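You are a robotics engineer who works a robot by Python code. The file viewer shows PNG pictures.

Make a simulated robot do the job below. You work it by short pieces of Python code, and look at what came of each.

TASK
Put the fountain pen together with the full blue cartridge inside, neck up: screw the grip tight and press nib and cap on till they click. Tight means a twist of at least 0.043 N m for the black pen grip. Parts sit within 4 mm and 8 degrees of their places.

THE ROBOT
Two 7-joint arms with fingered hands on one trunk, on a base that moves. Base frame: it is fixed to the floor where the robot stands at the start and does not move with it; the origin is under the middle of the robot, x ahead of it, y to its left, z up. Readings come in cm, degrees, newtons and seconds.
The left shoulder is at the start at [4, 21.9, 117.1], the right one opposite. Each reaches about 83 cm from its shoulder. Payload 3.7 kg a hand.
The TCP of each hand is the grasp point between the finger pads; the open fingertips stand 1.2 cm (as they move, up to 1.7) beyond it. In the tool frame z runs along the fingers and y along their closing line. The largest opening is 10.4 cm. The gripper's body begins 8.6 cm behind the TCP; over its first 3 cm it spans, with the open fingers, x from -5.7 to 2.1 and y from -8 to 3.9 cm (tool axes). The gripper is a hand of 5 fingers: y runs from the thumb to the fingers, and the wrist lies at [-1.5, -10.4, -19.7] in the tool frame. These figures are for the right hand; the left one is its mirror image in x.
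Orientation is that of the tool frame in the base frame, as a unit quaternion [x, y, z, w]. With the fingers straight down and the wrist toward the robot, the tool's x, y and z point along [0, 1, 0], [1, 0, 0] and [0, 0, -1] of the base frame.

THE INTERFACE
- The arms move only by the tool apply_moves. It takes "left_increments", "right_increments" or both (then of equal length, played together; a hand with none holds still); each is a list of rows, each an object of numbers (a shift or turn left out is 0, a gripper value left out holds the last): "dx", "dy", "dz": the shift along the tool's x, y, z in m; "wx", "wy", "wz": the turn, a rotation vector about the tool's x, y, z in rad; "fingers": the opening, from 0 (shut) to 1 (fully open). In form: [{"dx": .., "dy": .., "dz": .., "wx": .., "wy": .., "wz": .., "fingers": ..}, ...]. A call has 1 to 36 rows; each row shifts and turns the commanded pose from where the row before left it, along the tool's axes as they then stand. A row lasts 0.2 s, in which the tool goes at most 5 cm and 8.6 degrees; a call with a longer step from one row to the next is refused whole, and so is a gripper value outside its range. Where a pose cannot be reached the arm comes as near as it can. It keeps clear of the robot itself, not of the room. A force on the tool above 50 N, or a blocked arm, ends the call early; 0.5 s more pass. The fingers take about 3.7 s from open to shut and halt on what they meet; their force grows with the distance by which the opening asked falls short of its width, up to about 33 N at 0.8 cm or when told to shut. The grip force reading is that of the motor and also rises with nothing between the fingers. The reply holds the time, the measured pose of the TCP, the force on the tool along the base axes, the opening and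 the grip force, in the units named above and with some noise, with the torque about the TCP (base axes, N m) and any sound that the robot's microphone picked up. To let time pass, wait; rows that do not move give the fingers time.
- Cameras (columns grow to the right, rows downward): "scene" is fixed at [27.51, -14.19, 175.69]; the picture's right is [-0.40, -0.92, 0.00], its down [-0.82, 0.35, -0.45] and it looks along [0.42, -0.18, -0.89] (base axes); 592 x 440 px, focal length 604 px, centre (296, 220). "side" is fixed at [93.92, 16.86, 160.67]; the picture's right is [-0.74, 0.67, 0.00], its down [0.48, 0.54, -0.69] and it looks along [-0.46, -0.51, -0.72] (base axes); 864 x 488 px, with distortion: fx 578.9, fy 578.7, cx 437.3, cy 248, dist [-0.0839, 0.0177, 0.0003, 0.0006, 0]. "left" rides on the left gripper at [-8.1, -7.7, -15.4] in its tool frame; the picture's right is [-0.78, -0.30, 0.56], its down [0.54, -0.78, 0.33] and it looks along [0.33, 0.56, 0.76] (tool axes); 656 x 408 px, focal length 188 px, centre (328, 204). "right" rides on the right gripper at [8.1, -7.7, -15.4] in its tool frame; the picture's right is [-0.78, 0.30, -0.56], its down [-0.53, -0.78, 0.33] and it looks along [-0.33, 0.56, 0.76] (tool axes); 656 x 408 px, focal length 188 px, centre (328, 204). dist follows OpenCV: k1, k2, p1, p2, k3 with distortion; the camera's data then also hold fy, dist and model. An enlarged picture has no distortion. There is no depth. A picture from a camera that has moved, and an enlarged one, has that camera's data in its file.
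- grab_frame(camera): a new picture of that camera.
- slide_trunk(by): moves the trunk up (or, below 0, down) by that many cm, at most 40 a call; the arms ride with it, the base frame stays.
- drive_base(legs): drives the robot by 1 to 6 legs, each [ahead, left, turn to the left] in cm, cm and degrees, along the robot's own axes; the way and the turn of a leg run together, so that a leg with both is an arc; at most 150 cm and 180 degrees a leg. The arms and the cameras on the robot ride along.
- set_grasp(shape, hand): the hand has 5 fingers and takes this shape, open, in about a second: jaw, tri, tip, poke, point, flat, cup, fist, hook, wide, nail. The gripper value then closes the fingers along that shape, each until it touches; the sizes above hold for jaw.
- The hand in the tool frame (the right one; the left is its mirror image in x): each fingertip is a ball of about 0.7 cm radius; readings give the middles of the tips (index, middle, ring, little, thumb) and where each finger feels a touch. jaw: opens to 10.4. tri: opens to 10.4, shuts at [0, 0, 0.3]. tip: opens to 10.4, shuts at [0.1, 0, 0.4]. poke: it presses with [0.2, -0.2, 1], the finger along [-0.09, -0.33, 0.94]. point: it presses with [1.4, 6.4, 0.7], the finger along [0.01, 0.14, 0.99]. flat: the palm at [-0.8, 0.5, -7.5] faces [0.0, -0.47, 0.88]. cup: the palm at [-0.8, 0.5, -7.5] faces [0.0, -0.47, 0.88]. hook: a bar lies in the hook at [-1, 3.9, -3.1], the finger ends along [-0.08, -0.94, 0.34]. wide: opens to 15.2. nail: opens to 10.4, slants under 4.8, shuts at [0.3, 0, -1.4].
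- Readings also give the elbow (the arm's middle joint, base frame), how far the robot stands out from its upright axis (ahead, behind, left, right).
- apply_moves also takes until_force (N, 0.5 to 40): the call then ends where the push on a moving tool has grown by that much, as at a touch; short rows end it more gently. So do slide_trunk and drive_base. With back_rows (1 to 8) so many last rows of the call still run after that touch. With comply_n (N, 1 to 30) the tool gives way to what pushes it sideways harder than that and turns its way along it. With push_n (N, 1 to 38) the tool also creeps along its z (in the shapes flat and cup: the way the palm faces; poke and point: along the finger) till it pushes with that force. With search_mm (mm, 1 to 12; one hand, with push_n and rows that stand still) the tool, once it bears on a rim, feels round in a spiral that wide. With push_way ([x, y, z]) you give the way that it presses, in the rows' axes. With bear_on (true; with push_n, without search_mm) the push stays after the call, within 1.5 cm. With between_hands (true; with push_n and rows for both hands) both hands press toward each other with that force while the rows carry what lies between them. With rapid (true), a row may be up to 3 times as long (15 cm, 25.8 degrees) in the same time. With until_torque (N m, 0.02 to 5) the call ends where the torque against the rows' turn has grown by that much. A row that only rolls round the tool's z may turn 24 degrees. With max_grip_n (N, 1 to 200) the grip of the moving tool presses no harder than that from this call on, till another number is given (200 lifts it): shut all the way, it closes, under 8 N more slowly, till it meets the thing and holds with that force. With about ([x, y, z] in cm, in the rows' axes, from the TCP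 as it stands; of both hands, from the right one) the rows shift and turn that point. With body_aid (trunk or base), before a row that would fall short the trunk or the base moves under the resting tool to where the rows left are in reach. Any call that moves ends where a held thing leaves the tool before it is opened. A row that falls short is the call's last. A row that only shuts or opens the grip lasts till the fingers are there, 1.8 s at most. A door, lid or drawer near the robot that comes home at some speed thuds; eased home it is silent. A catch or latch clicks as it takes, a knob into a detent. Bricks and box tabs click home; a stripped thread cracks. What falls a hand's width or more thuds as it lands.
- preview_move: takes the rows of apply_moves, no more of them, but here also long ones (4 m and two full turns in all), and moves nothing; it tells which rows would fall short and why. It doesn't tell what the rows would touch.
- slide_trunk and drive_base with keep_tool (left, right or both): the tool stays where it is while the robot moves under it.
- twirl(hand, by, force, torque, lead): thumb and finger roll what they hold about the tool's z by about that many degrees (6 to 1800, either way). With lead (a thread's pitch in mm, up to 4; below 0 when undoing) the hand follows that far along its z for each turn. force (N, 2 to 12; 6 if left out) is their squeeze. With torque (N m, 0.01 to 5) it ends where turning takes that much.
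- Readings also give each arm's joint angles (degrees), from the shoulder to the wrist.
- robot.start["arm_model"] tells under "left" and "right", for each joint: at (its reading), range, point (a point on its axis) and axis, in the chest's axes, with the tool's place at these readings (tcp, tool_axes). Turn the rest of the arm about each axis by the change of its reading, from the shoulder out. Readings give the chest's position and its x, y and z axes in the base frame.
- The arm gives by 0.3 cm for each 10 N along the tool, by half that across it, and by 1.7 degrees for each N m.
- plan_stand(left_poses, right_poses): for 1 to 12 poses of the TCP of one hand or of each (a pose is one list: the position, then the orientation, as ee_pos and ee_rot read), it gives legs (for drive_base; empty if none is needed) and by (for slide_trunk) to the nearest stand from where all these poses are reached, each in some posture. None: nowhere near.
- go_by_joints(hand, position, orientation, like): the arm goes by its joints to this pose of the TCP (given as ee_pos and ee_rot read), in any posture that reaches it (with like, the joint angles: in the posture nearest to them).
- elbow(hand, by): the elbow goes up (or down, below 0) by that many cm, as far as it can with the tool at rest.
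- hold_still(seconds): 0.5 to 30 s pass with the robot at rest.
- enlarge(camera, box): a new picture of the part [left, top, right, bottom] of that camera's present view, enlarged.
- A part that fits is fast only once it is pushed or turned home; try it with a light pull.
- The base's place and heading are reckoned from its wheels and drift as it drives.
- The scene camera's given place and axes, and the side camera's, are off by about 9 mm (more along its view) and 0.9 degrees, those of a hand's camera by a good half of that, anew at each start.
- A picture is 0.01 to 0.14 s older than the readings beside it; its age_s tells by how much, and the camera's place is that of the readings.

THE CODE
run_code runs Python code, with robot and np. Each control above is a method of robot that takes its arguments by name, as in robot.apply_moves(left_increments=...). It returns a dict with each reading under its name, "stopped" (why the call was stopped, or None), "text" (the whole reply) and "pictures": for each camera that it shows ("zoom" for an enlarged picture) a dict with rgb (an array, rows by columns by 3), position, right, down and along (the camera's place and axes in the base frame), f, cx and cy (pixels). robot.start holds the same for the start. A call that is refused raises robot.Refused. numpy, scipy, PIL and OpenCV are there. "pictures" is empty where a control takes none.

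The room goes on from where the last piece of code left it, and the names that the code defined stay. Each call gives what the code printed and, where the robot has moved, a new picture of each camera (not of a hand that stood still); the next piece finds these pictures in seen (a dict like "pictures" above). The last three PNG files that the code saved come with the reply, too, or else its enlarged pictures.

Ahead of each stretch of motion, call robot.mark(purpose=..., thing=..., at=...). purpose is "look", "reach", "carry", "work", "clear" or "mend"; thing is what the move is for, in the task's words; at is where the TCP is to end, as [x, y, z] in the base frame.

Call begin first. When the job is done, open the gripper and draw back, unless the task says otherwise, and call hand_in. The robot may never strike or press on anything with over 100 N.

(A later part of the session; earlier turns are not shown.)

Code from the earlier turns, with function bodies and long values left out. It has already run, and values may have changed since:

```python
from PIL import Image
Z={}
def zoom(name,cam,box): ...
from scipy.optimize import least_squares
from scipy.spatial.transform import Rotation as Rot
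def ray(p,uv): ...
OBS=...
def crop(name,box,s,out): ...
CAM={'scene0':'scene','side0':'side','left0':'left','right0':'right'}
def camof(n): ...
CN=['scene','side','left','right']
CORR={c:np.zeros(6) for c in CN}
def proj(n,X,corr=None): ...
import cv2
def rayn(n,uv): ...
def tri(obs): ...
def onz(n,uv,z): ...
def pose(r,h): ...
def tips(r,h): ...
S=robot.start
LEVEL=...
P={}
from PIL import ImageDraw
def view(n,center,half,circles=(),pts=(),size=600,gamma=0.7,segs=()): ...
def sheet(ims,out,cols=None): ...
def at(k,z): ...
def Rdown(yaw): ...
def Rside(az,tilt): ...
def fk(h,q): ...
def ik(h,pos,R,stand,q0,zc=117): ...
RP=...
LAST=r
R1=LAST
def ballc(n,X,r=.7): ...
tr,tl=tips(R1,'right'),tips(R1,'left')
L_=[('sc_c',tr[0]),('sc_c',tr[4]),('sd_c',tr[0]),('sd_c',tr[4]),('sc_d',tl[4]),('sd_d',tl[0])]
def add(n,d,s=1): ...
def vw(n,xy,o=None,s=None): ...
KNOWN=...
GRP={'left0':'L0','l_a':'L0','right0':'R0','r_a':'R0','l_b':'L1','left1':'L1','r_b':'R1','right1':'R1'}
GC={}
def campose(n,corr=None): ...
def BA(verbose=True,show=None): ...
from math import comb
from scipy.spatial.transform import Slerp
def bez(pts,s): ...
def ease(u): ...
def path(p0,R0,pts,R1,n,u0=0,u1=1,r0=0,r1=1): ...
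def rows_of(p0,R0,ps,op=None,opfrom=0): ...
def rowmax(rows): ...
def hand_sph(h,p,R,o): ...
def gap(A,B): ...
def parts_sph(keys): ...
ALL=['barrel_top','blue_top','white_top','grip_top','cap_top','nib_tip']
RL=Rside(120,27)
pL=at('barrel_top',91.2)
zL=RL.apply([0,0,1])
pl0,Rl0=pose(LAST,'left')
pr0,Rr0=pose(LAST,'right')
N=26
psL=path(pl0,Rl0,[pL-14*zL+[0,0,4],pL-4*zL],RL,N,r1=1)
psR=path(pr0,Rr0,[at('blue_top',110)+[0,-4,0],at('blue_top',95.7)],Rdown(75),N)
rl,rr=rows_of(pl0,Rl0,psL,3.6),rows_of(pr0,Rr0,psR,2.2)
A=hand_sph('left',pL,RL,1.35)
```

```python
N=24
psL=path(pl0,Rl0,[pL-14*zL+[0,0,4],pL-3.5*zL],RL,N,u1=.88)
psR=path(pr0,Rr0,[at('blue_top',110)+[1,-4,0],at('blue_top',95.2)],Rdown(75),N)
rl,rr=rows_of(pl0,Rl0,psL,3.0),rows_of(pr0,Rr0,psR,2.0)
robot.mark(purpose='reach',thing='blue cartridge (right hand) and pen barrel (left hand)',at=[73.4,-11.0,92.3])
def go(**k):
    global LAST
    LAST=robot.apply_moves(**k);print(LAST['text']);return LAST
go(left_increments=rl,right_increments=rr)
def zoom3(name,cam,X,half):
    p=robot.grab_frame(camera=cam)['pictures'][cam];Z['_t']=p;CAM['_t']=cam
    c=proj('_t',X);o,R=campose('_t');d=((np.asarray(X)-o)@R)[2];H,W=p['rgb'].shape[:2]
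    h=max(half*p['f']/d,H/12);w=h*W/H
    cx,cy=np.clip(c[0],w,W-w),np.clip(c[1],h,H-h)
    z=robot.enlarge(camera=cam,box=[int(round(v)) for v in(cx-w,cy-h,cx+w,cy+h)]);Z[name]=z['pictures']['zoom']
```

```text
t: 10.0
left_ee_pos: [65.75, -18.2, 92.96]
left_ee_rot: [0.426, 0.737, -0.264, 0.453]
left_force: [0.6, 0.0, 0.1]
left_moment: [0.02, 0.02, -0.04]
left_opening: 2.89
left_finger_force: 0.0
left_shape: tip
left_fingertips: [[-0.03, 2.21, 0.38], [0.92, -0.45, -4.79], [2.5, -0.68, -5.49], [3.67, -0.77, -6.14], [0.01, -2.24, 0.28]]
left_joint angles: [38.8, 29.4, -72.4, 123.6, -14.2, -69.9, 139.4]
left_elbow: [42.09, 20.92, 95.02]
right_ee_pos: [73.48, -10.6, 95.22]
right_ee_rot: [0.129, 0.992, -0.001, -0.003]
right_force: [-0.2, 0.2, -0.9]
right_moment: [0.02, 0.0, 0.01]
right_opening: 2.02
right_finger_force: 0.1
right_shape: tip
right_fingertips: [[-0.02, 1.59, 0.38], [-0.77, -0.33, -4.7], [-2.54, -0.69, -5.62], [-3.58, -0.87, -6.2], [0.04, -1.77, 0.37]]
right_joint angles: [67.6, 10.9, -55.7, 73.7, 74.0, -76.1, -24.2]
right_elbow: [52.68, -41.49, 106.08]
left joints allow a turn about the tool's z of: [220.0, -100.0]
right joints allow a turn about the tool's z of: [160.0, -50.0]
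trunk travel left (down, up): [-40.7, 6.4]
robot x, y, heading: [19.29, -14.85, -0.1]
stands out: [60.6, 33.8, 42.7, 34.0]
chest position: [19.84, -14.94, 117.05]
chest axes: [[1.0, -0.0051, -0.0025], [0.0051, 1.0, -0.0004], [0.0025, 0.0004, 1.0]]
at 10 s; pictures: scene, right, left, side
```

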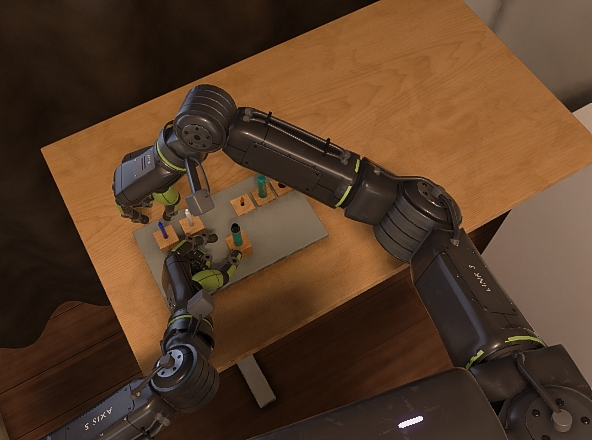

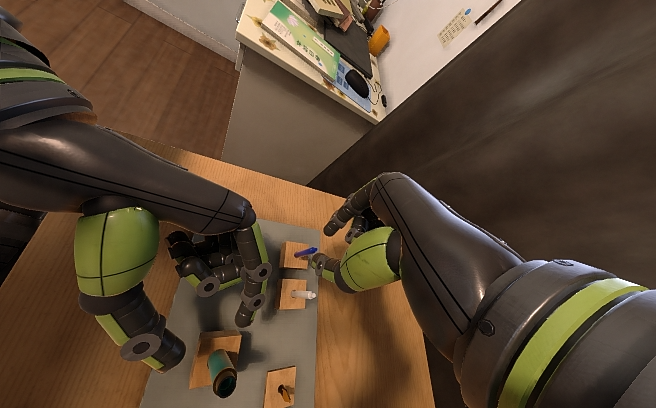

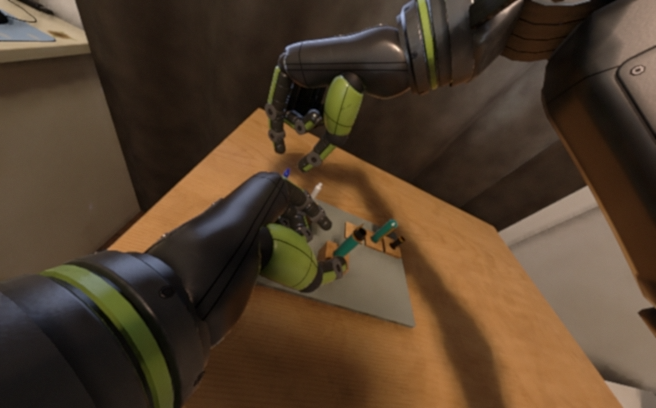

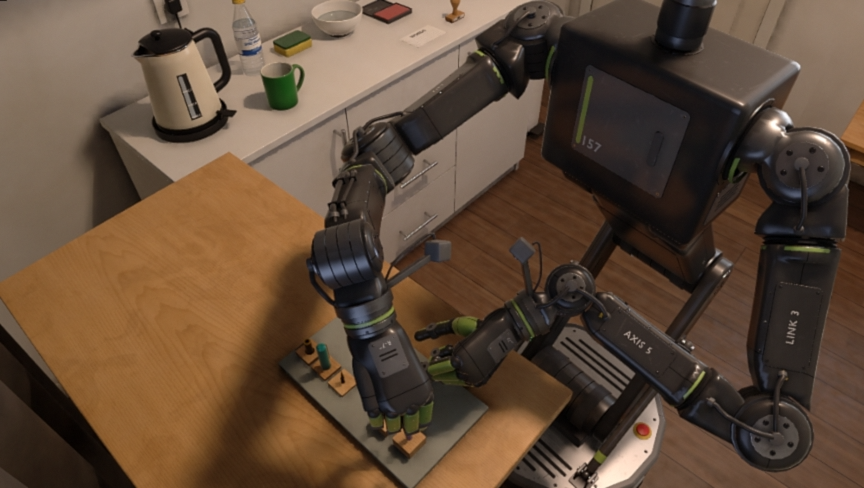

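```python
R2=LAST
zoom3('r_c','right',[72,-13,91],6);zoom3('r_d','right',[68,-21.5,91],9);zoom3('l_c','left',[73.5,-13,94],4.5);zoom3('l_d','left',[69,-22.5,91.5],4.8);zoom3('sc_e','scene',[73.5,-12.5,93],5);zoom3('sc_f','scene',[67,-19.5,92],5)
GRP.update(r_c='R2',r_d='R2',l_c='L2',l_d='L2')
tr,tl=tips(R2,'right'),tips(R2,'left')
def full(n,circles=(),pts=(),s=2,gamma=.7,segs=()):
    p=Z[n];im=cv2.resize(p['rgb'],None,fx=s,fy=s,interpolation=cv2.INTER_CUBIC)
    I=Image.fromarray((255*(im/255.)**gamma).astype(np.uint8));D=ImageDraw.Draw(I)
    for cc in circles:
        X,r=cc[0],cc[1];a=np.linspace(0,2*np.pi,31);ring=np.stack([r*np.cos(a),r*np.sin(a),0*a],1)
        if len(cc)>2: ring=Rot.align_vectors([cc[2]],[[0,0,1]])[0].apply(ring)
        for q in proj(n,np.asarray(X)+ring)*s: D.ellipse([q[0]-.8,q[1]-.8,q[0]+.8,q[1]+.8],fill=(255,0,255))
    for X in pts:
        q=proj(n,X)*s;D.line([q[0]-5,q[1],q[0]+5,q[1]],fill=(255,0,0));D.line([q[0],q[1]-5,q[0],q[1]+5],fill=(255,0,0))
    D.text((3,3),n,fill=(255,255,0));return I
def ov(n): return full(n,[ballc(n,X) for X in(tr[0],tr[4],tl[0],tl[4])],[P[k] for k in P if k[0] not in 'TM'])
ov('r_c').save('a.png');ov('r_d').save('b.png');ov('l_c').save('c.png')
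```

```text
at 10 s; pictures: a.png, b.png, c.png
```

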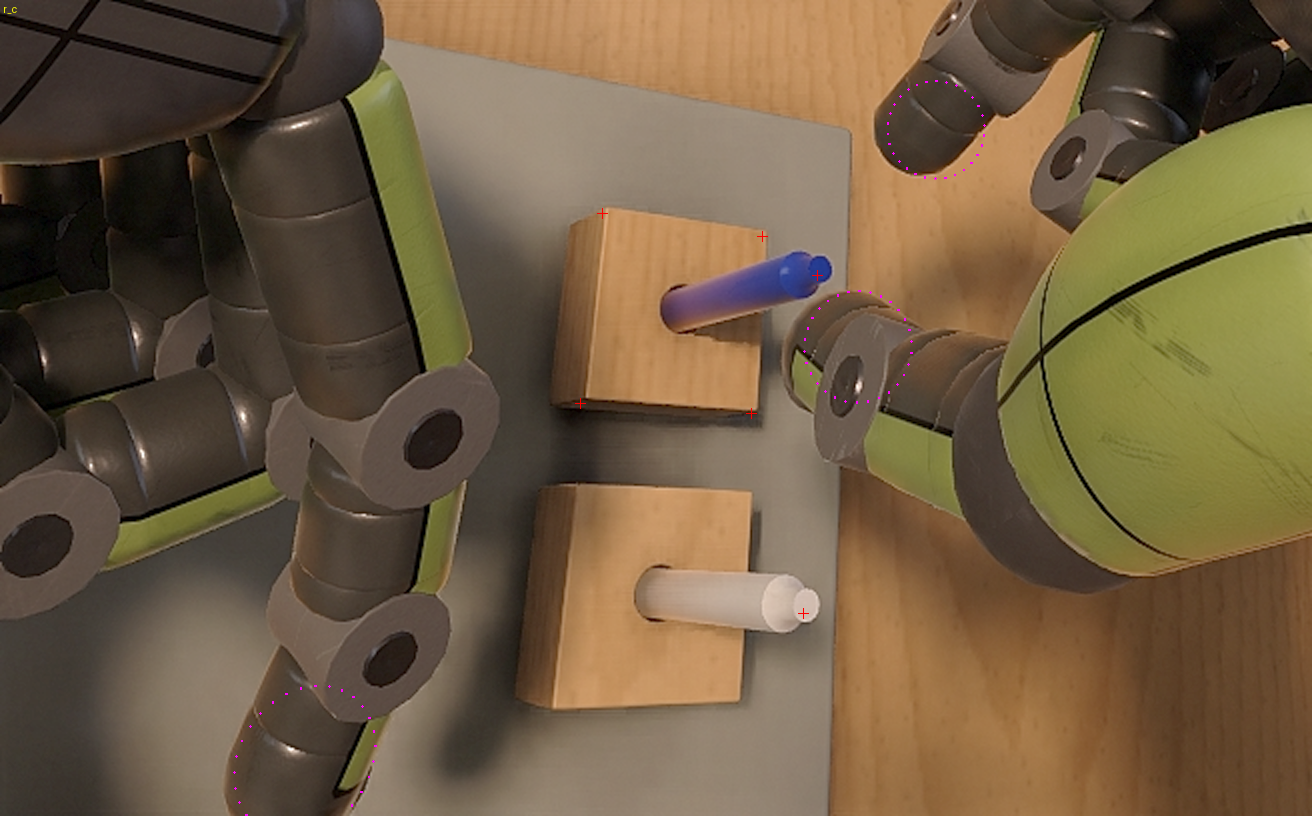

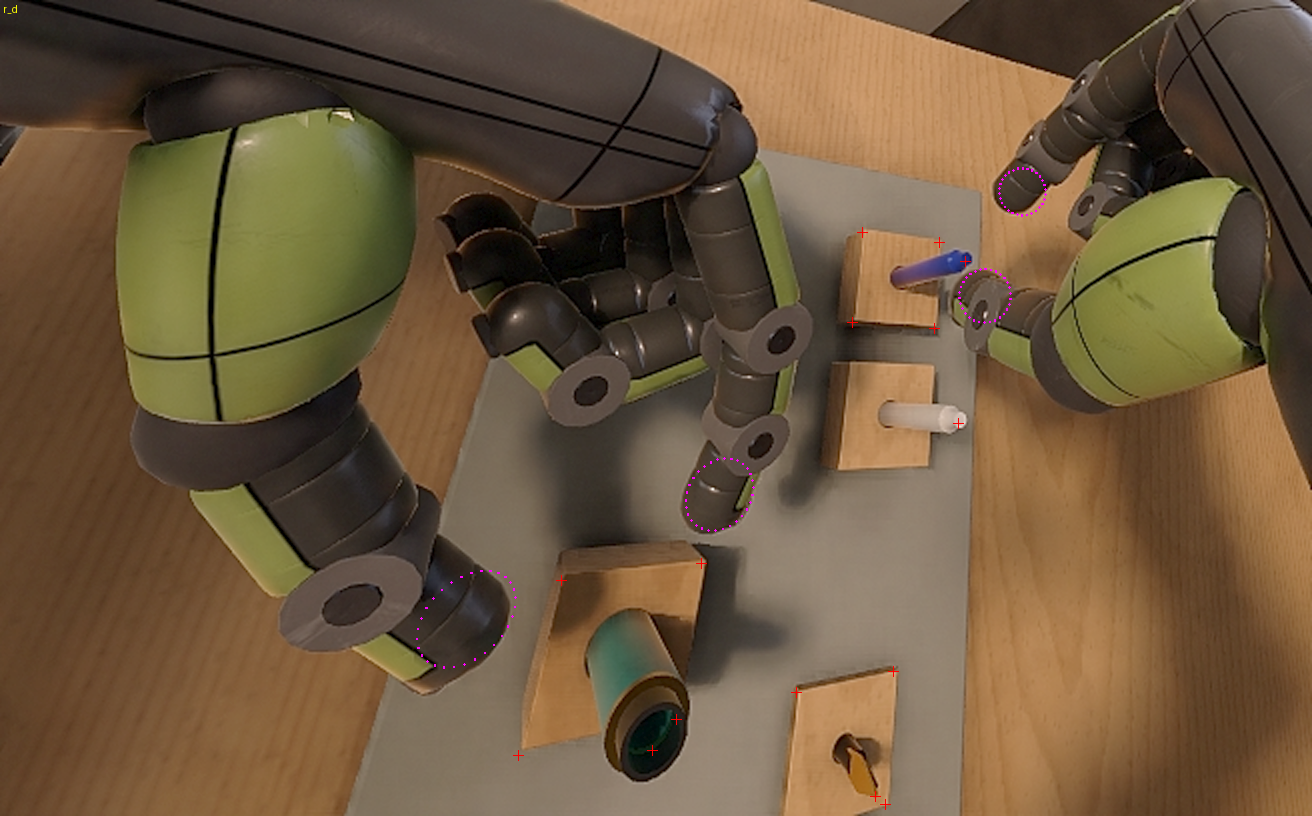

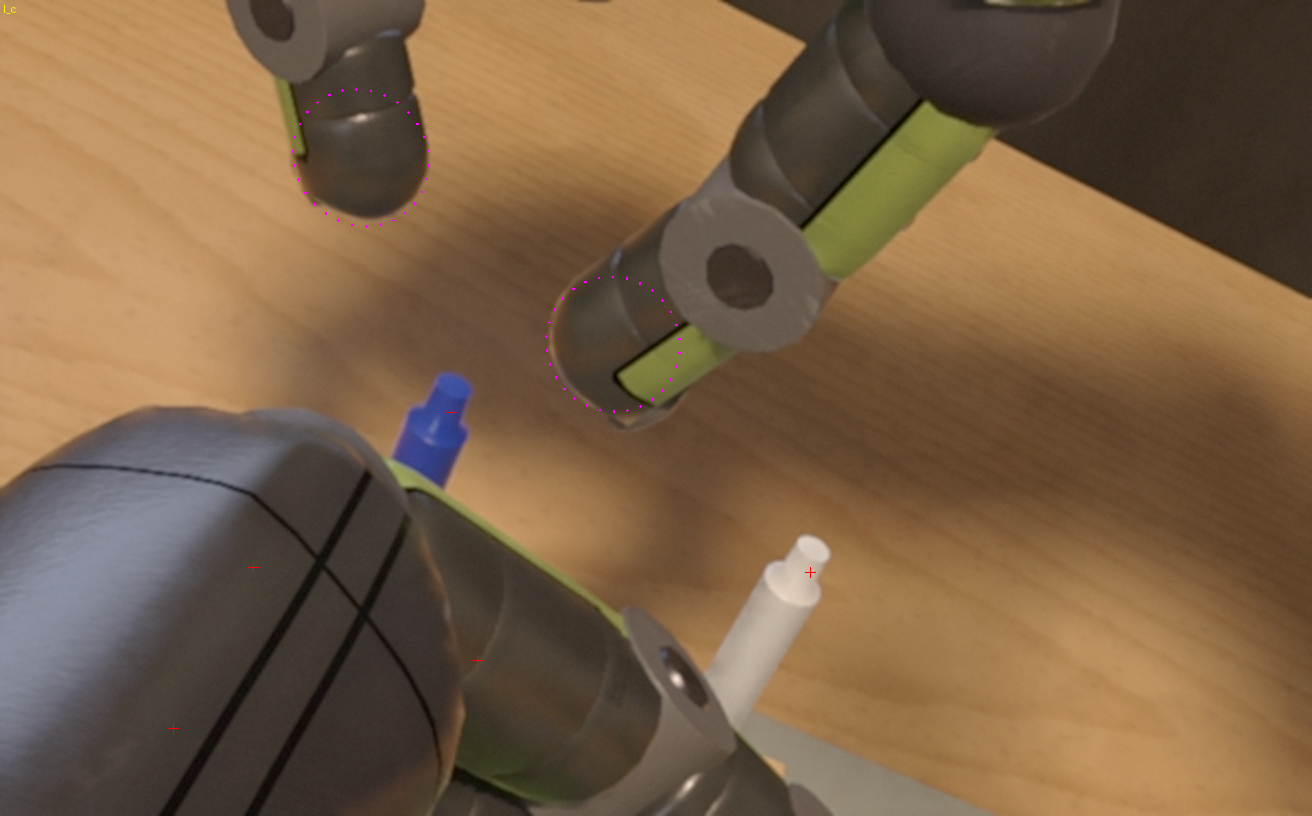

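```python
ov('l_d').save('a.png');ov('sc_e').save('b.png');ov('sc_f').save('c.png')
```

```text
at 10 s; pictures: a.png, b.png, c.png
```

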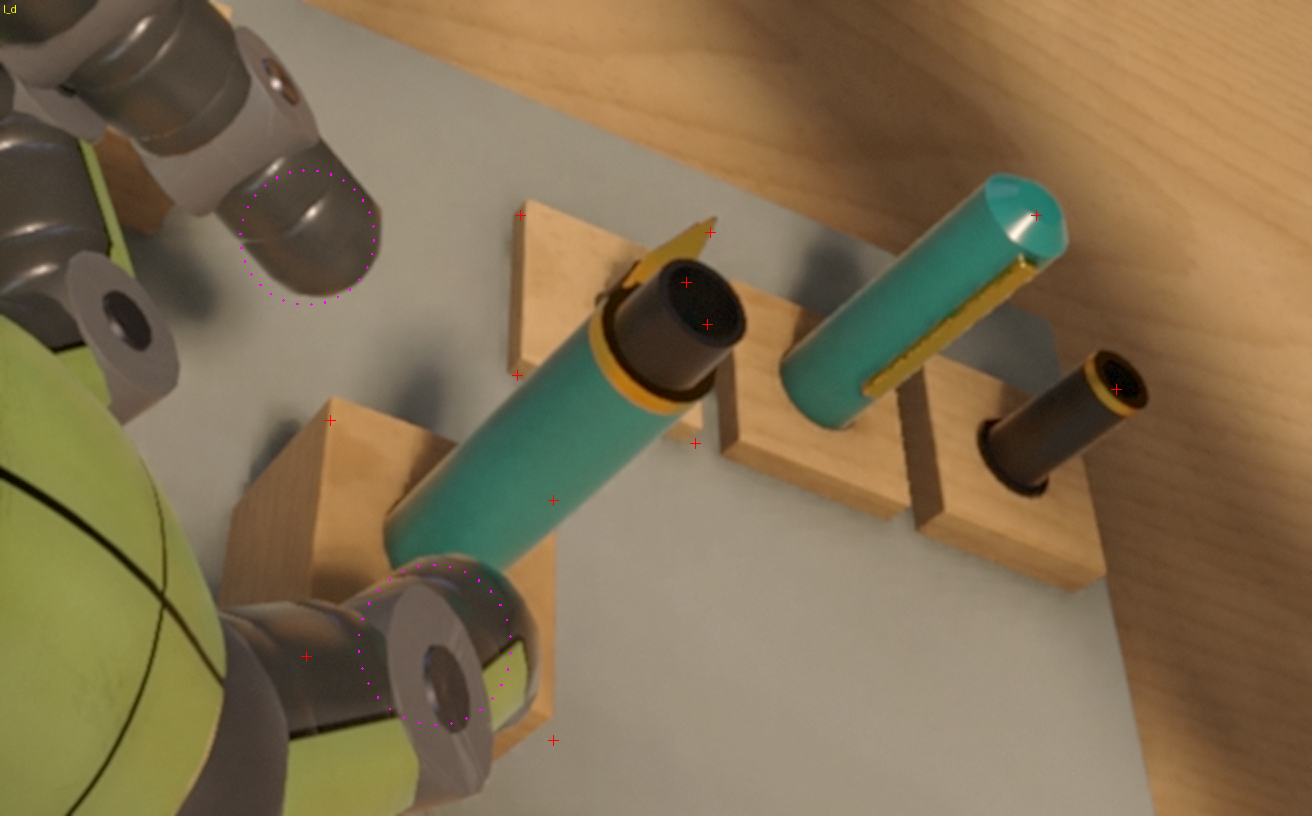

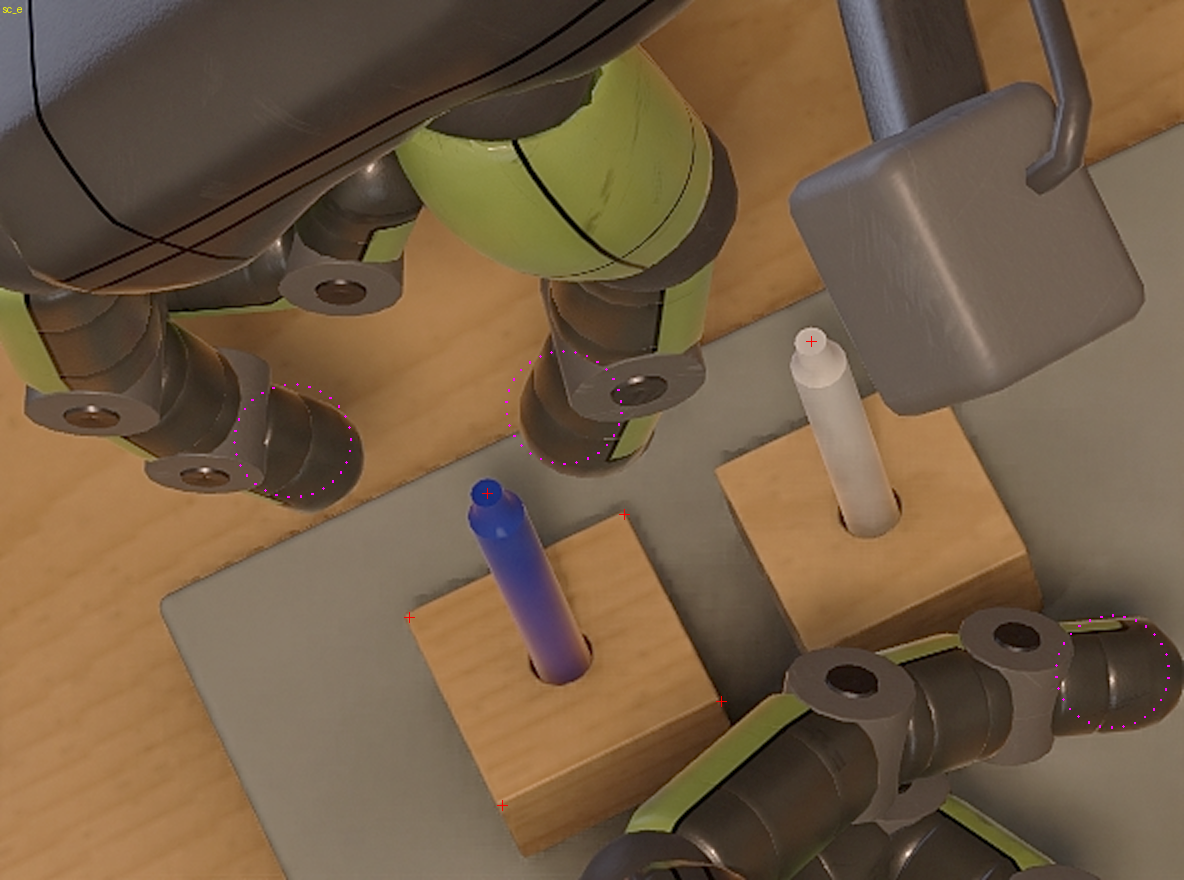

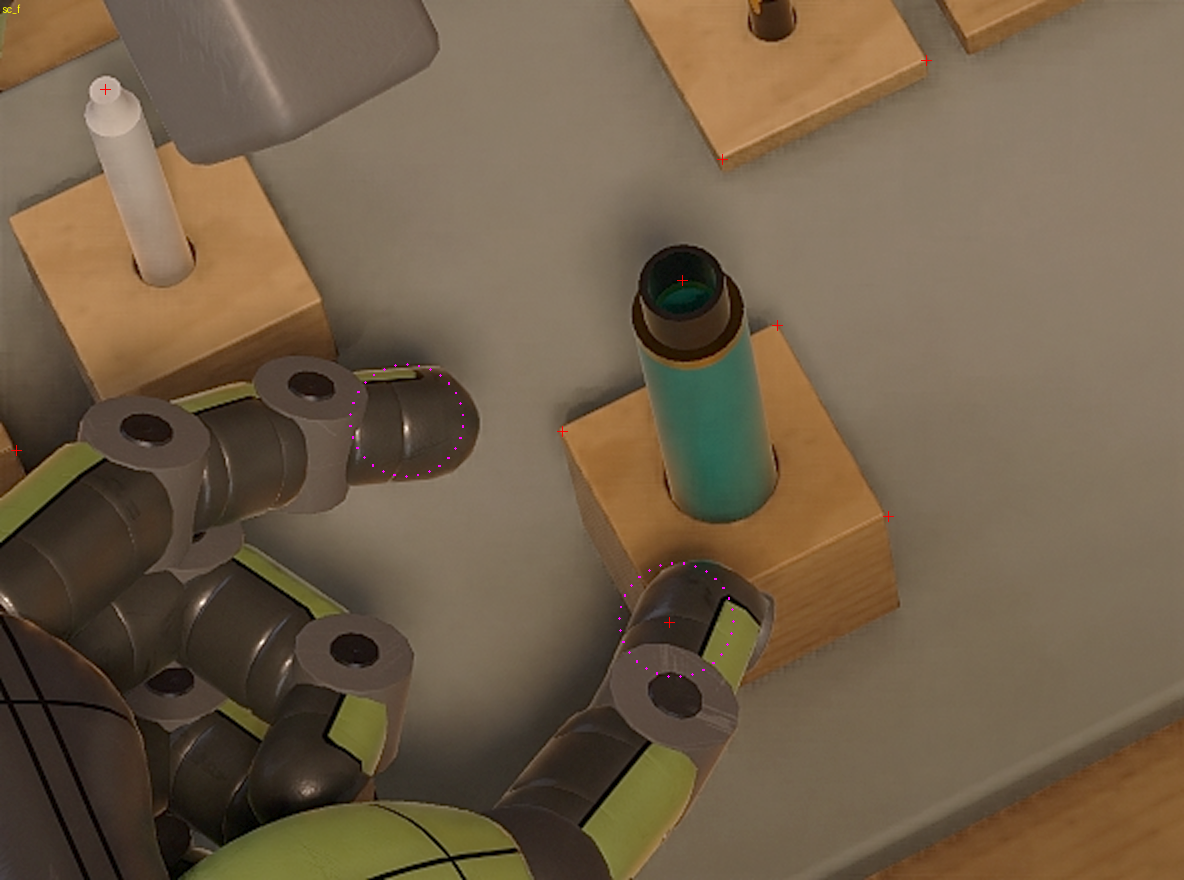

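```python
add('r_c',{'blue_top':(820,269),'white_top':(807,605),'cb-+':(605,208),'cb++':(767,230),'cb+-':(757,411),'cb--':(585,399),'MFL':(851,128),'Ri2':(924,126),'Rth2':(842,350),'LiP2':(434,440),'LiD2':(390,659),'Rm2':(1068,158),'Rt2':(848,385)},2)
add('r_d',{'barrel_top':(654,741),'bb++':(706,560),'bb-+':(562,576),'bb--':(521,749),'nb-+':(800,688),'nb++':(898,668),'nib_tip':(877,791),'Lt2':(353,605),'Li2':(717,497),'Lth2':(452,620),'Lm2':(590,390)},2)
add('l_c',{'blue_top':(453,386),'white_top':(813,548),'Ri2':(363,153),'Rth2':(628,345),'Rt2':(740,276),'LiP2':(683,679)},2)
add('l_d',{'barrel_top':(704,302),'bb++':(331,397),'bb--':(554,712),'nb++':(526,200),'nb-+':(520,359),'nb--':(700,425),'nib_tip':(715,217),'cap_top':(1041,205),'grip_top':(1121,379),'LiD2':(281,80),'Lt2':(446,688),'Lm2':(127,320),'Li2':(316,231),'Lth2':(450,645)},2)
add('sc_e',{'blue_top':(487,493),'white_top':(811,342),'Ri2':(307,454),'Rth2':(587,410),'Rt2':(638,390),'Rm2':(340,291),'LiP2':(853,680)},2)
add('sc_f',{'barrel_top':(681,282),'LiD2':(311,386),'Lt2':(674,696),'Lm2':(354,650),'Li2':(422,423),'Lth2':(700,628)},2)
KNOWN=KNOWN[4:]
for k,X in(('Ri2',tr[0]),('Rth2',tr[4]),('Li2',tl[0]),('Lth2',tl[4])):
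    for n,uv in OBS[k].items(): KNOWN.append((n,uv,X,3 if 'i' in k else 5))
BA(show=ALL+['Ri2','Rth2','Li2','Lth2','LiP2','LiD2','Lt2','Rt2','MFL','bb++','nb++','cb++'])
for h,ks in(('right',('Ri2','Rth2','blue_top')),('left',('Li2','Lth2'))):
    p,R=pose(R2,h);print(h,[R.inv().apply(P[k]-p).round(2) for k in ks])
```

```text
scene [-0.15  0.99  0.54] [ 0.1  -0.26  0.37]
side [ 0.23 -0.3   0.12] [-0.31  0.08  0.02]
left [-0.01 -0.36 -0.42] [ 0.22 -0.45 -0.43]
right [ 0.14 -0.4   0.1 ] [ 0.09 -0.14 -0.29]
L0 [-0.13  0.16 -0.16] [-0.07 -0.22  0.16]
L1 [-0.02 -0.07 -0.03] [ 0.06  0.01 -0.05]
L2 [0.03 0.04 0.02] [-0.03 -0.04 -0.03]
R0 [-0.08  0.01 -0.21] [ 0.06 -0.19  0.  ]
R1 [-0.05 -0.   -0.  ] [-0.01 -0.04 -0.05]
R2 [ 0.01 -0.01  0.  ] [ 0.   -0.02  0.02]
barrel_top [ 67.44 -20.98  94.72] [0.1, 1.8, 0.3, 1.2, 0.4, 0.3, 0.5, 0.5, 0.8]
blue_top [ 73.55 -10.85  92.8 ] [0.3, 0.1, 1.4, 0.4, 2.1, 0.5, 0.6, 0.8, 0.3]
white_top [ 73.98 -15.34  92.79] [0.3, 0.2, 0.6, 0.4, 0.3, 0.4, 0.3, 0.6, 0.5]
grip_top [ 75.47 -31.8   89.56] [0.9, 0.2, 0.9, 0.9, 0.2, 0.2, 1.0]
cap_top [ 75.15 -28.12  92.09] [1.4, 0.2, 0.7, 2.6, 0.1, 1.1, 1.8]
nib_tip [ 74.65 -24.33  89.47] [0.4, 0.4, 1.5, 0.9, 0.5, 0.8, 0.6]
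Ri2 [73.86 -9.02 94.78] [0.6, 0.3, 0.5]
Rth2 [ 72.95 -12.4   94.81] [2.1, 0.6, 2.7]
Li2 [ 67.92 -17.46  92.68] [0.3, 0.5, 0.5]
Lth2 [ 63.82 -19.61  92.86] [2.6, 0.5, 0.9]
LiP2 [ 67.81 -14.23  95.44] [0.2, 0.4, 0.6]
LiD2 [ 68.25 -16.3   94.11] [0.4, 0.3, 0.2]
Lt2 [ 62.39 -18.93  94.44] [0.8, 0.1, 0.7]
Rt2 [ 71.87 -13.12  96.84] [0.3, 0.0, 0.4]
MFL [77.56 -6.02 86.02] [0.3, 0.9, 0.8, 1.5, 1.0, 0.6]
bb++ [ 68.84 -19.25  89.15] [1.9, 0.7, 1.4, 1.7, 0.1, 0.8, 0.4]
nb++ [ 76.21 -22.58  86.6 ] [1.3, 0.7, 0.8, 1.1, 0.9, 0.5, 0.6, 0.7]
cb++ [74.95 -9.15 87.96] [1.3, 1.5, 1.0, 0.9, 0.1, 0.5]
sc_c [4.6 0.8]
sc_c [ 2.6 -2.3]
sd_c [-0.   0.5]
sd_c [-1.3 -0.1]
sc_d [0.4 5.6]
sd_d [ 4.6 -6.8]
r_c [1.8 1.6]
l_c [4.3 0.9]
sc_e [ 0.4 -3.1]
r_c [ 3.5 -1.9]
l_c [-2.7 -2.3]
sc_e [-4.5  2. ]
r_d [-1.1 -1.4]
l_d [-0.2  0.4]
sc_f [-1.1  1.2]
r_d [ 4.6 -0.8]
l_d [-3.5 -3.6]
sc_f [-5.5 -2.1]
right [array([0.03, 1.63, 0.44]), array([ 0.05, -1.87,  0.41]), array([-0.15, -0.22,  2.42])]
left [array([0.04, 2.25, 0.51]), array([-0.02, -2.37,  0.29])]
at 10 s; pictures: none, as the robot has not moved
```

```python
pl0,Rl0=pose(LAST,'left');pr0,Rr0=pose(LAST,'right')
tL=at('barrel_top',91.1)-RL.apply([0,-.04,.33])
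tR=at('blue_top',92.8-1.1)-Rdown(75).apply([.03,-.06,.4])
N=9
rl=rows_of(pl0,Rl0,path(pl0,Rl0,[tL],RL,N));rr=rows_of(pr0,Rr0,path(pr0,Rr0,[tR+[0,0,1.5],tR],Rdown(75),N))
robot.mark(purpose='reach',thing='blue cartridge (right hand) and pen barrel (left hand)',at=[float(v) for v in tR])
go(left_increments=rl,right_increments=rr);print(tL,tR)
tr,tl=tips(LAST,'right'),tips(LAST,'left')
zoom3('r_e','right',[73.5,-11,92],3);zoom3('sc_g','scene',[70.5,-16,92],7);zoom3('l_e','left',[67.4,-21,92],3)
sheet([view('r_e',at('blue_top',92),3),view('sc_g',at('blue_top',92),3),view('sc_g',at('barrel_top',91.5),3.5),view('l_e',at('barrel_top',91.5),3.5)],'a.png',2)
```

```text
t: 12.9
left_ee_pos: [67.3, -20.99, 91.25]
left_ee_rot: [0.426, 0.739, -0.26, 0.452]
left_force: [-0.2, 0.0, 0.0]
left_moment: [0.0, 0.02, -0.01]
left_opening: 2.89
left_finger_force: 0.0
left_shape: tip
left_fingertips: [[-0.03, 2.21, 0.38], [0.92, -0.45, -4.79], [2.5, -0.68, -5.49], [3.67, -0.77, -6.14], [0.01, -2.24, 0.28]]
left_joint angles: [38.5, 23.9, -72.9, 116.3, -16.5, -68.3, 139.4]
left_elbow: [42.7, 18.04, 94.24]
right_ee_pos: [73.42, -10.82, 92.06]
right_ee_rot: [0.134, 0.991, 0.002, 0.001]
right_force: [0.1, -0.5, -0.4]
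right_moment: [0.0, -0.02, 0.02]
right_opening: 2.02
right_finger_force: 0.0
right_shape: tip
right_fingertips: [[-0.02, 1.59, 0.38], [-0.77, -0.33, -4.7], [-2.54, -0.69, -5.62], [-3.58, -0.87, -6.2], [0.04, -1.77, 0.37]]
right_joint angles: [64.4, 11.6, -56.4, 73.9, 72.3, -73.1, -25.5]
right_elbow: [52.1, -41.94, 104.53]
left joints allow a turn about the tool's z of: [220.0, -110.0]
right joints allow a turn about the tool's z of: [160.0, -50.0]
trunk travel left (down, up): [-40.7, 6.4]
robot x, y, heading: [19.29, -14.86, -0.1]
stands out: [60.6, 33.8, 39.6, 34.4]
chest position: [19.85, -14.96, 117.05]
chest axes: [[1.0, -0.0051, -0.0025], [0.0051, 1.0, -0.0002], [0.0025, 0.0002, 1.0]]
[ 67.32563082 -20.70455758  91.24981686] [ 73.59465644 -10.79884197  92.1       ]
at 13 s; pictures: scene, right, left, side, a.png
```

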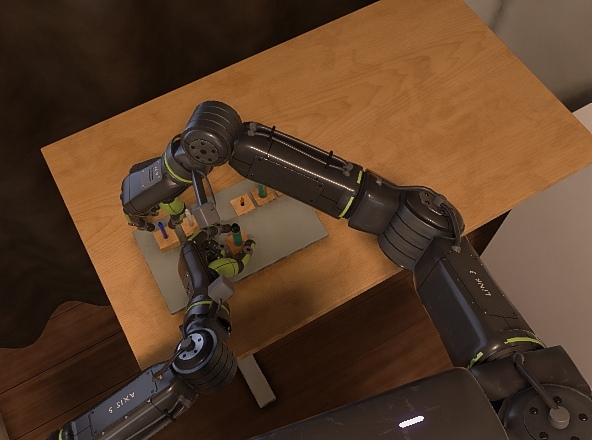

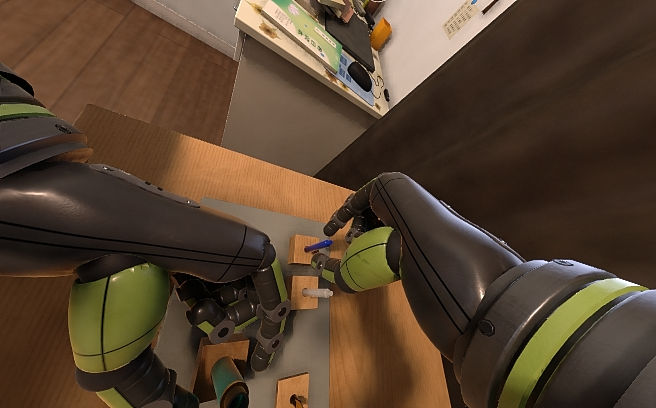

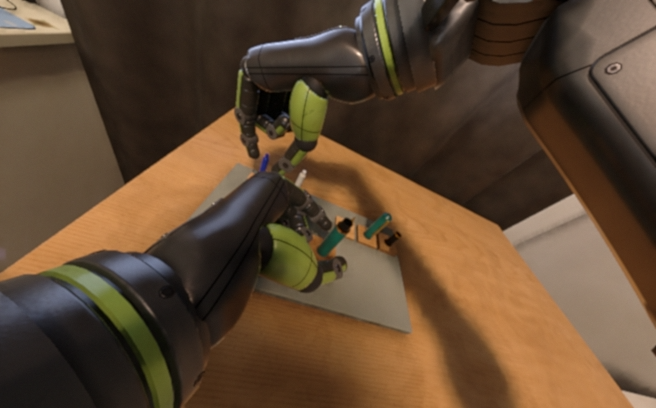

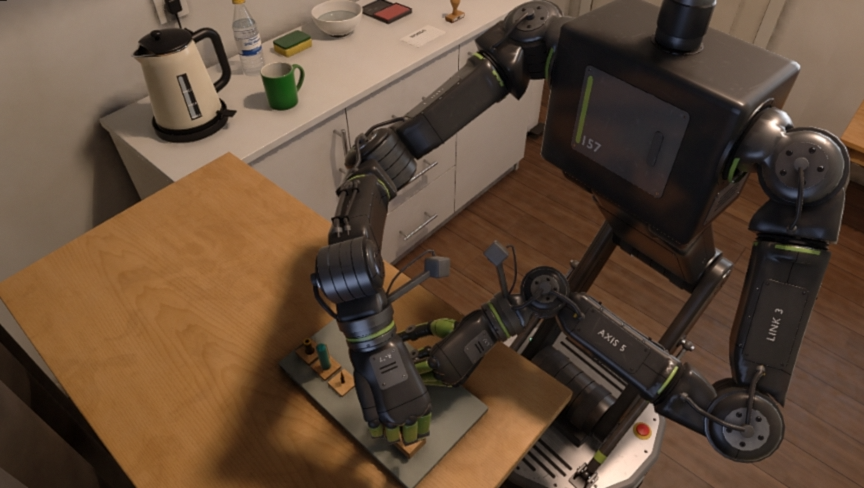

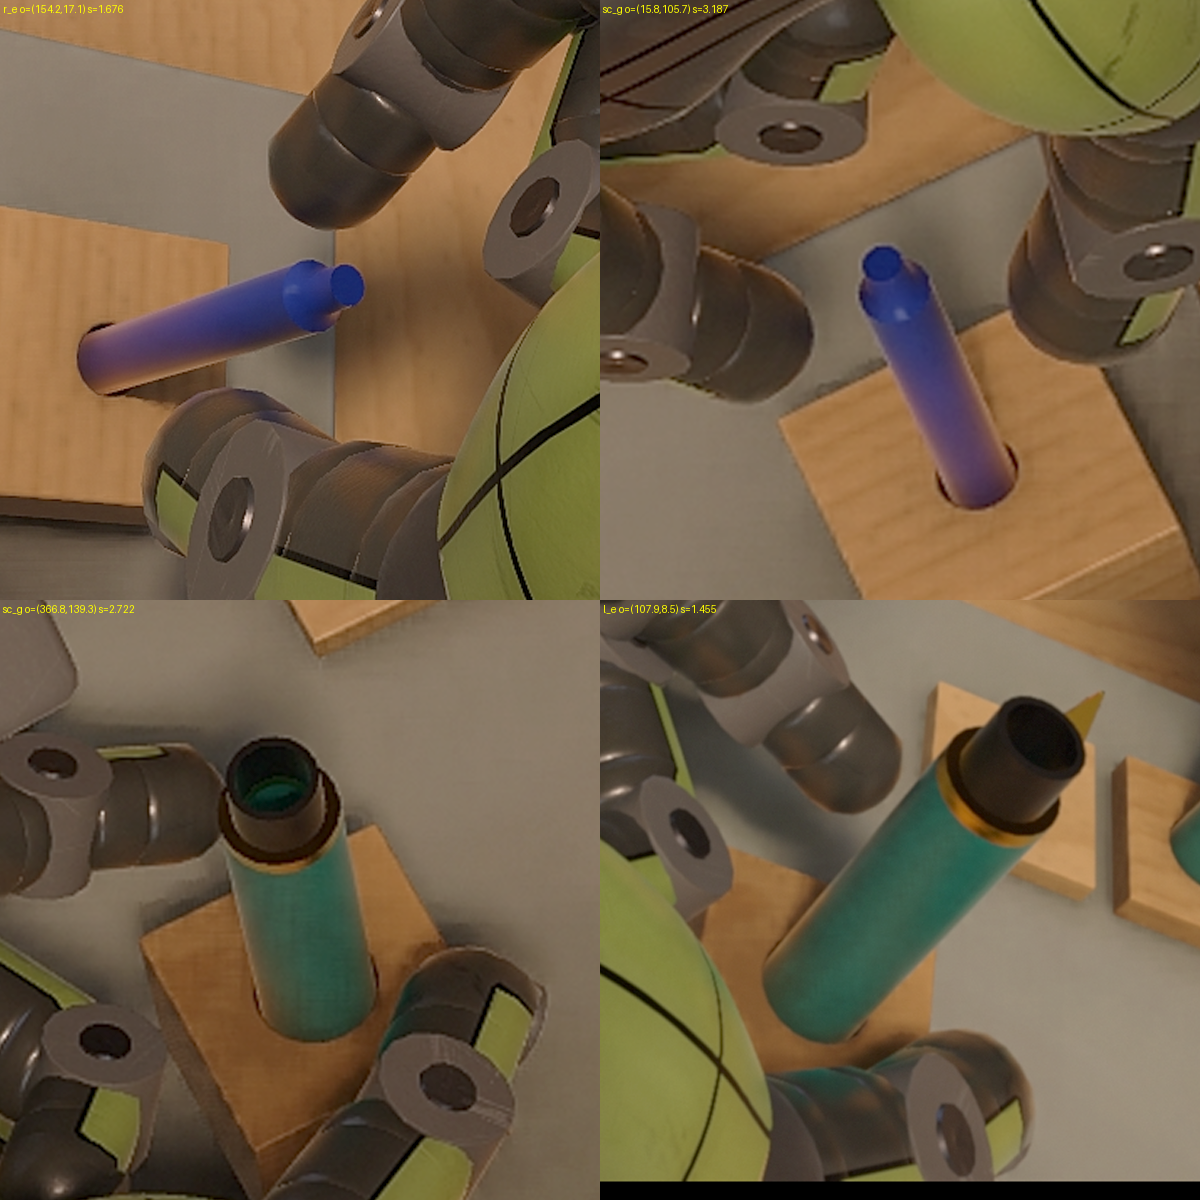

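```python
R3=LAST
def carry(k,h,r_from,r_to):
    p,R=pose(r_from,h);q,Q=pose(r_to,h);return q+Q.apply(R.inv().apply(P[k]-p))
def chk(n,uv,X):
    o,d=rayn(n,uv);e=(o+d*((X-o)@d))-X;return e.round(2)
print('Rt',chk('sc_g',vw(0,(558,259),(15.8,105.7),3.187),carry('Rt2','right',R2,R3)))
print('Rm',chk('sc_g',vw(0,(190,137),(15.8,105.7),3.187),carry('Rm2','right',R2,R3)))
print('blue sc',chk('sc_g',vw(0,(282,263),(15.8,105.7),3.187),P['blue_top']))
print('blue r',chk('r_e',vw(0,(347,285),(154.2,17.1),1.676),P['blue_top']),chk('r_e',vw(0,(230,244),(154.2,17.1),1.676),P['cb++']))
print('Lt',chk('sc_g',vw(0,(447,486),(366.8,139.3),2.722),carry('Lt2','left',R2,R3)))
print('LiD',chk('sc_g',vw(0,(52,163),(366.8,139.3),2.722),carry('LiD2','left',R2,R3)))
print('barrel l',chk('l_e',vw(0,(440,141),(107.9,8.5),1.455),P['barrel_top']),chk('l_e',vw(0,(336,83),(107.9,8.5),1.455),P['nb++']))
for i in range(3):
    g=robot.grab_frame(camera='right');print(g['pictures']['right']['position'],g['pictures']['right']['along'],list(g.keys()))
```

```text
Rt [ 0.2  -0.04  0.11]
Rm [ 0.17 -0.04  0.1 ]
blue sc [0.01 0.01 0.01]
blue r [0.01 0.01 0.01] [0.04 0.03 0.03]
Lt [ 0.04  0.18 -0.  ]
LiD [ 0.02  0.2  -0.  ]
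barrel l [0.03 0.01 0.02] [0.06 0.02 0.05]
[ 63.55 -16.21 107.61] [ 0.4706  0.4501 -0.7589] ['stopped', 'text', 'taken', 'pictures']
[ 63.55 -16.21 107.61] [ 0.4706  0.4501 -0.7589] ['stopped', 'text', 'taken', 'pictures']
[ 63.55 -16.21 107.61] [ 0.4706  0.4501 -0.7589] ['stopped', 'text', 'taken', 'pictures']
at 13 s; pictures: none, as the robot has not moved
```

```python
MC=np.array([[-0.7767,0.2961,-0.556],[-0.534,-0.7776,0.332],[-0.334,0.5546,0.762]]).T
def orth(M): U,_,V=np.linalg.svd(M);return U@V
MOUNT={'right':(np.array([8.1,-7.7,-15.4]),orth(MC)),'left':(np.array([-8.1,-7.7,-15.4]),orth(np.diag([-1,1,1])@MC@np.diag([-1,1,1])))}
def cpose_p(p,h):
    Rc=orth(np.stack([p['right'],p['down'],p['along']],1));R=Rot.from_matrix(Rc@MOUNT[h][1].T);return np.array(p['position'])-R.apply(MOUNT[h][0]),R
def cpose(h): return cpose_p(robot.grab_frame(camera=h)['pictures'][h],h)
for h,l in(('right',[(S,'r_a'),(R1,'r_b'),(R2,'r_c'),(R3,'r_e')]),('left',[(S,'l_a'),(R1,'l_b'),(R2,'l_c'),(R3,'l_e')])):
    for r,n in l:
        p,R=cpose_p(Z[n],h);q,Q=pose(r,h);print(h,p.round(2),R.inv().apply(q-p).round(2),np.degrees((R.inv()*Q).as_rotvec()).round(2))
TF={}
for h,n,ks in(('right','r_c',('Ri2','Rth2','Rt2','Rm2')),('left','l_c',('Li2','Lth2','Lt2','LiD2'))):
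    p,R=cpose_p(Z[n],h)
    for k in ks: TF[k]=R.inv().apply(P[k]-p);print(k,TF[k].round(2))
p,R=cpose('right');print('blue in tool',R.inv().apply(P['blue_top']-p).round(2),np.degrees((Rdown(75).inv()*R).as_rotvec()).round(2))
print(chk('sc_g',vw(0,(558,259),(15.8,105.7),3.187),p+R.apply(TF['Rt2'])))
p,R=cpose('left');print('barrel in tool',R.inv().apply(at('barrel_top',91.1)-p).round(2),np.degrees((RL.inv()*R).as_rotvec()).round(2))
print(chk('sc_g',vw(0,(447,486),(366.8,139.3),2.722),p+R.apply(TF['Lt2'])))
```

```text
right [ 38.27 -38.78 115.58] [0.09 0.06 0.1 ] [0.01 0.03 0.04]
right [ 57.57 -53.92 115.68] [-0.07 -0.11  0.24] [ 0.01 -0.03  0.  ]
right [ 73.35 -10.63  95.25] [-0.12  0.06  0.03] [-0.04  0.03 -0.05]
right [ 73.44 -10.86  92.26] [0.03 0.03 0.2 ] [-0.03  0.1   0.23]
left [ 58.88   3.2  111.8 ] [-0.14  0.06  0.04] [ 0.07 -0.05  0.04]
left [ 78.35 -11.99 111.76] [-0.15 -0.07  0.04] [ 0.12 -0.04 -0.16]
left [ 65.75 -18.14  92.93] [-0.05 -0.02  0.03] [-0.04 -0.07 -0.14]
left [ 67.3  -20.77  91.28] [-0.06 -0.11  0.18] [ 0.12  0.06 -0.13]
Ri2 [-0.08  1.69  0.47]
Rth2 [-0.06 -1.81  0.45]
Rt2 [ 0.8  -2.79 -1.57]
Rm2 [-0.32  0.47 -2.98]
Li2 [-0.01  2.23  0.54]
Lth2 [-0.08 -2.4   0.32]
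Lt2 [-0.91 -3.3  -1.56]
LiD2 [-0.9   3.08 -0.85]
blue in tool [-0.1   0.04 -0.53] [-0.22 -0.18  0.17]
[-0.   -0.03 -0.  ]
barrel in tool [0.05 0.01 0.3 ] [-0.24  0.07  0.12]
[ 0.    0.03 -0.  ]
at 13 s; pictures: none, as the robot has not moved
```

```python
def brief(r):
    keep=[l for l in r['text'].split('\n') if not any(l.startswith(s) for s in('chest','stands','robot x','trunk travel','left_joint','left_elbow','left joints','left_ee_rot','right_ee_rot','right_elbow'))]
    print('\n'.join(keep))
def go(**k):
    global LAST
    LAST=robot.apply_moves(**k);brief(LAST);return LAST
go(left_increments=[{'fingers':0}],right_increments=[{'fingers':0}],max_grip_n=8)
zoom3('r_e','right',[73.5,-11,92],3);zoom3('sc_g','scene',[70.5,-16,92],7);zoom3('l_e','left',[67.4,-21,92],3)
sheet([view('r_e',at('blue_top',92),3,pts=[P['blue_top']]),view('sc_g',at('blue_top',92),3,pts=[P['blue_top']]),view('sc_g',at('barrel_top',91.5),3.5,pts=[P['barrel_top']]),view('l_e',at('barrel_top',91.5),3.5,pts=[P['barrel_top']])],'a.png',2)
print(cpose('right')[0],cpose('left')[0])
```

```text
t: 14.4
left_ee_pos: [67.29, -20.98, 91.24]
left_force: [-0.1, 0.3, -0.1]
left_mean force: [-0.08, 0.1, 0.03]
left_moment: [0.05, 0.02, 0.02]
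left_opening: 0.98
left_finger_force: 8.2
left_shape: tip
left_fingertips: [[-0.1, 1.22, 0.4], [0.83, -0.35, -5.19], [2.48, -0.7, -5.93], [3.58, -0.73, -6.62], [-0.06, -1.12, 0.29]]
left_touch: [[-0.12, 0.83, 0.44], -, -, -, [-0.06, -0.41, 0.28]]
right_ee_pos: [73.39, -10.85, 92.05]
right_force: [-0.1, -0.1, -0.6]
right_mean force: [-0.25, 0.13, 0.31]
right_moment: [0.01, 0.0, 0.0]
right_opening: 0.24
right_finger_force: 7.8
right_shape: tip
right_fingertips: [[0.11, 0.81, 0.38], [-0.77, -0.28, -5.28], [-2.4, -0.65, -6.16], [-3.6, -0.77, -6.62], [0.07, -0.92, 0.29]]
right_touch: [[-0.02, 0.34, 0.4], -, -, -, [0.01, -0.41, 0.32]]
right_joint angles: [64.3, 11.7, -56.3, 74.0, 72.3, -73.1, -25.5]
right joints allow a turn about the tool's z of: [160.0, -50.0]
[ 73.41411069 -10.88267113  92.25511157] [ 67.28914189 -20.77064213  91.26515864]
at 14 s; pictures: scene, right, left, side, a.png
```

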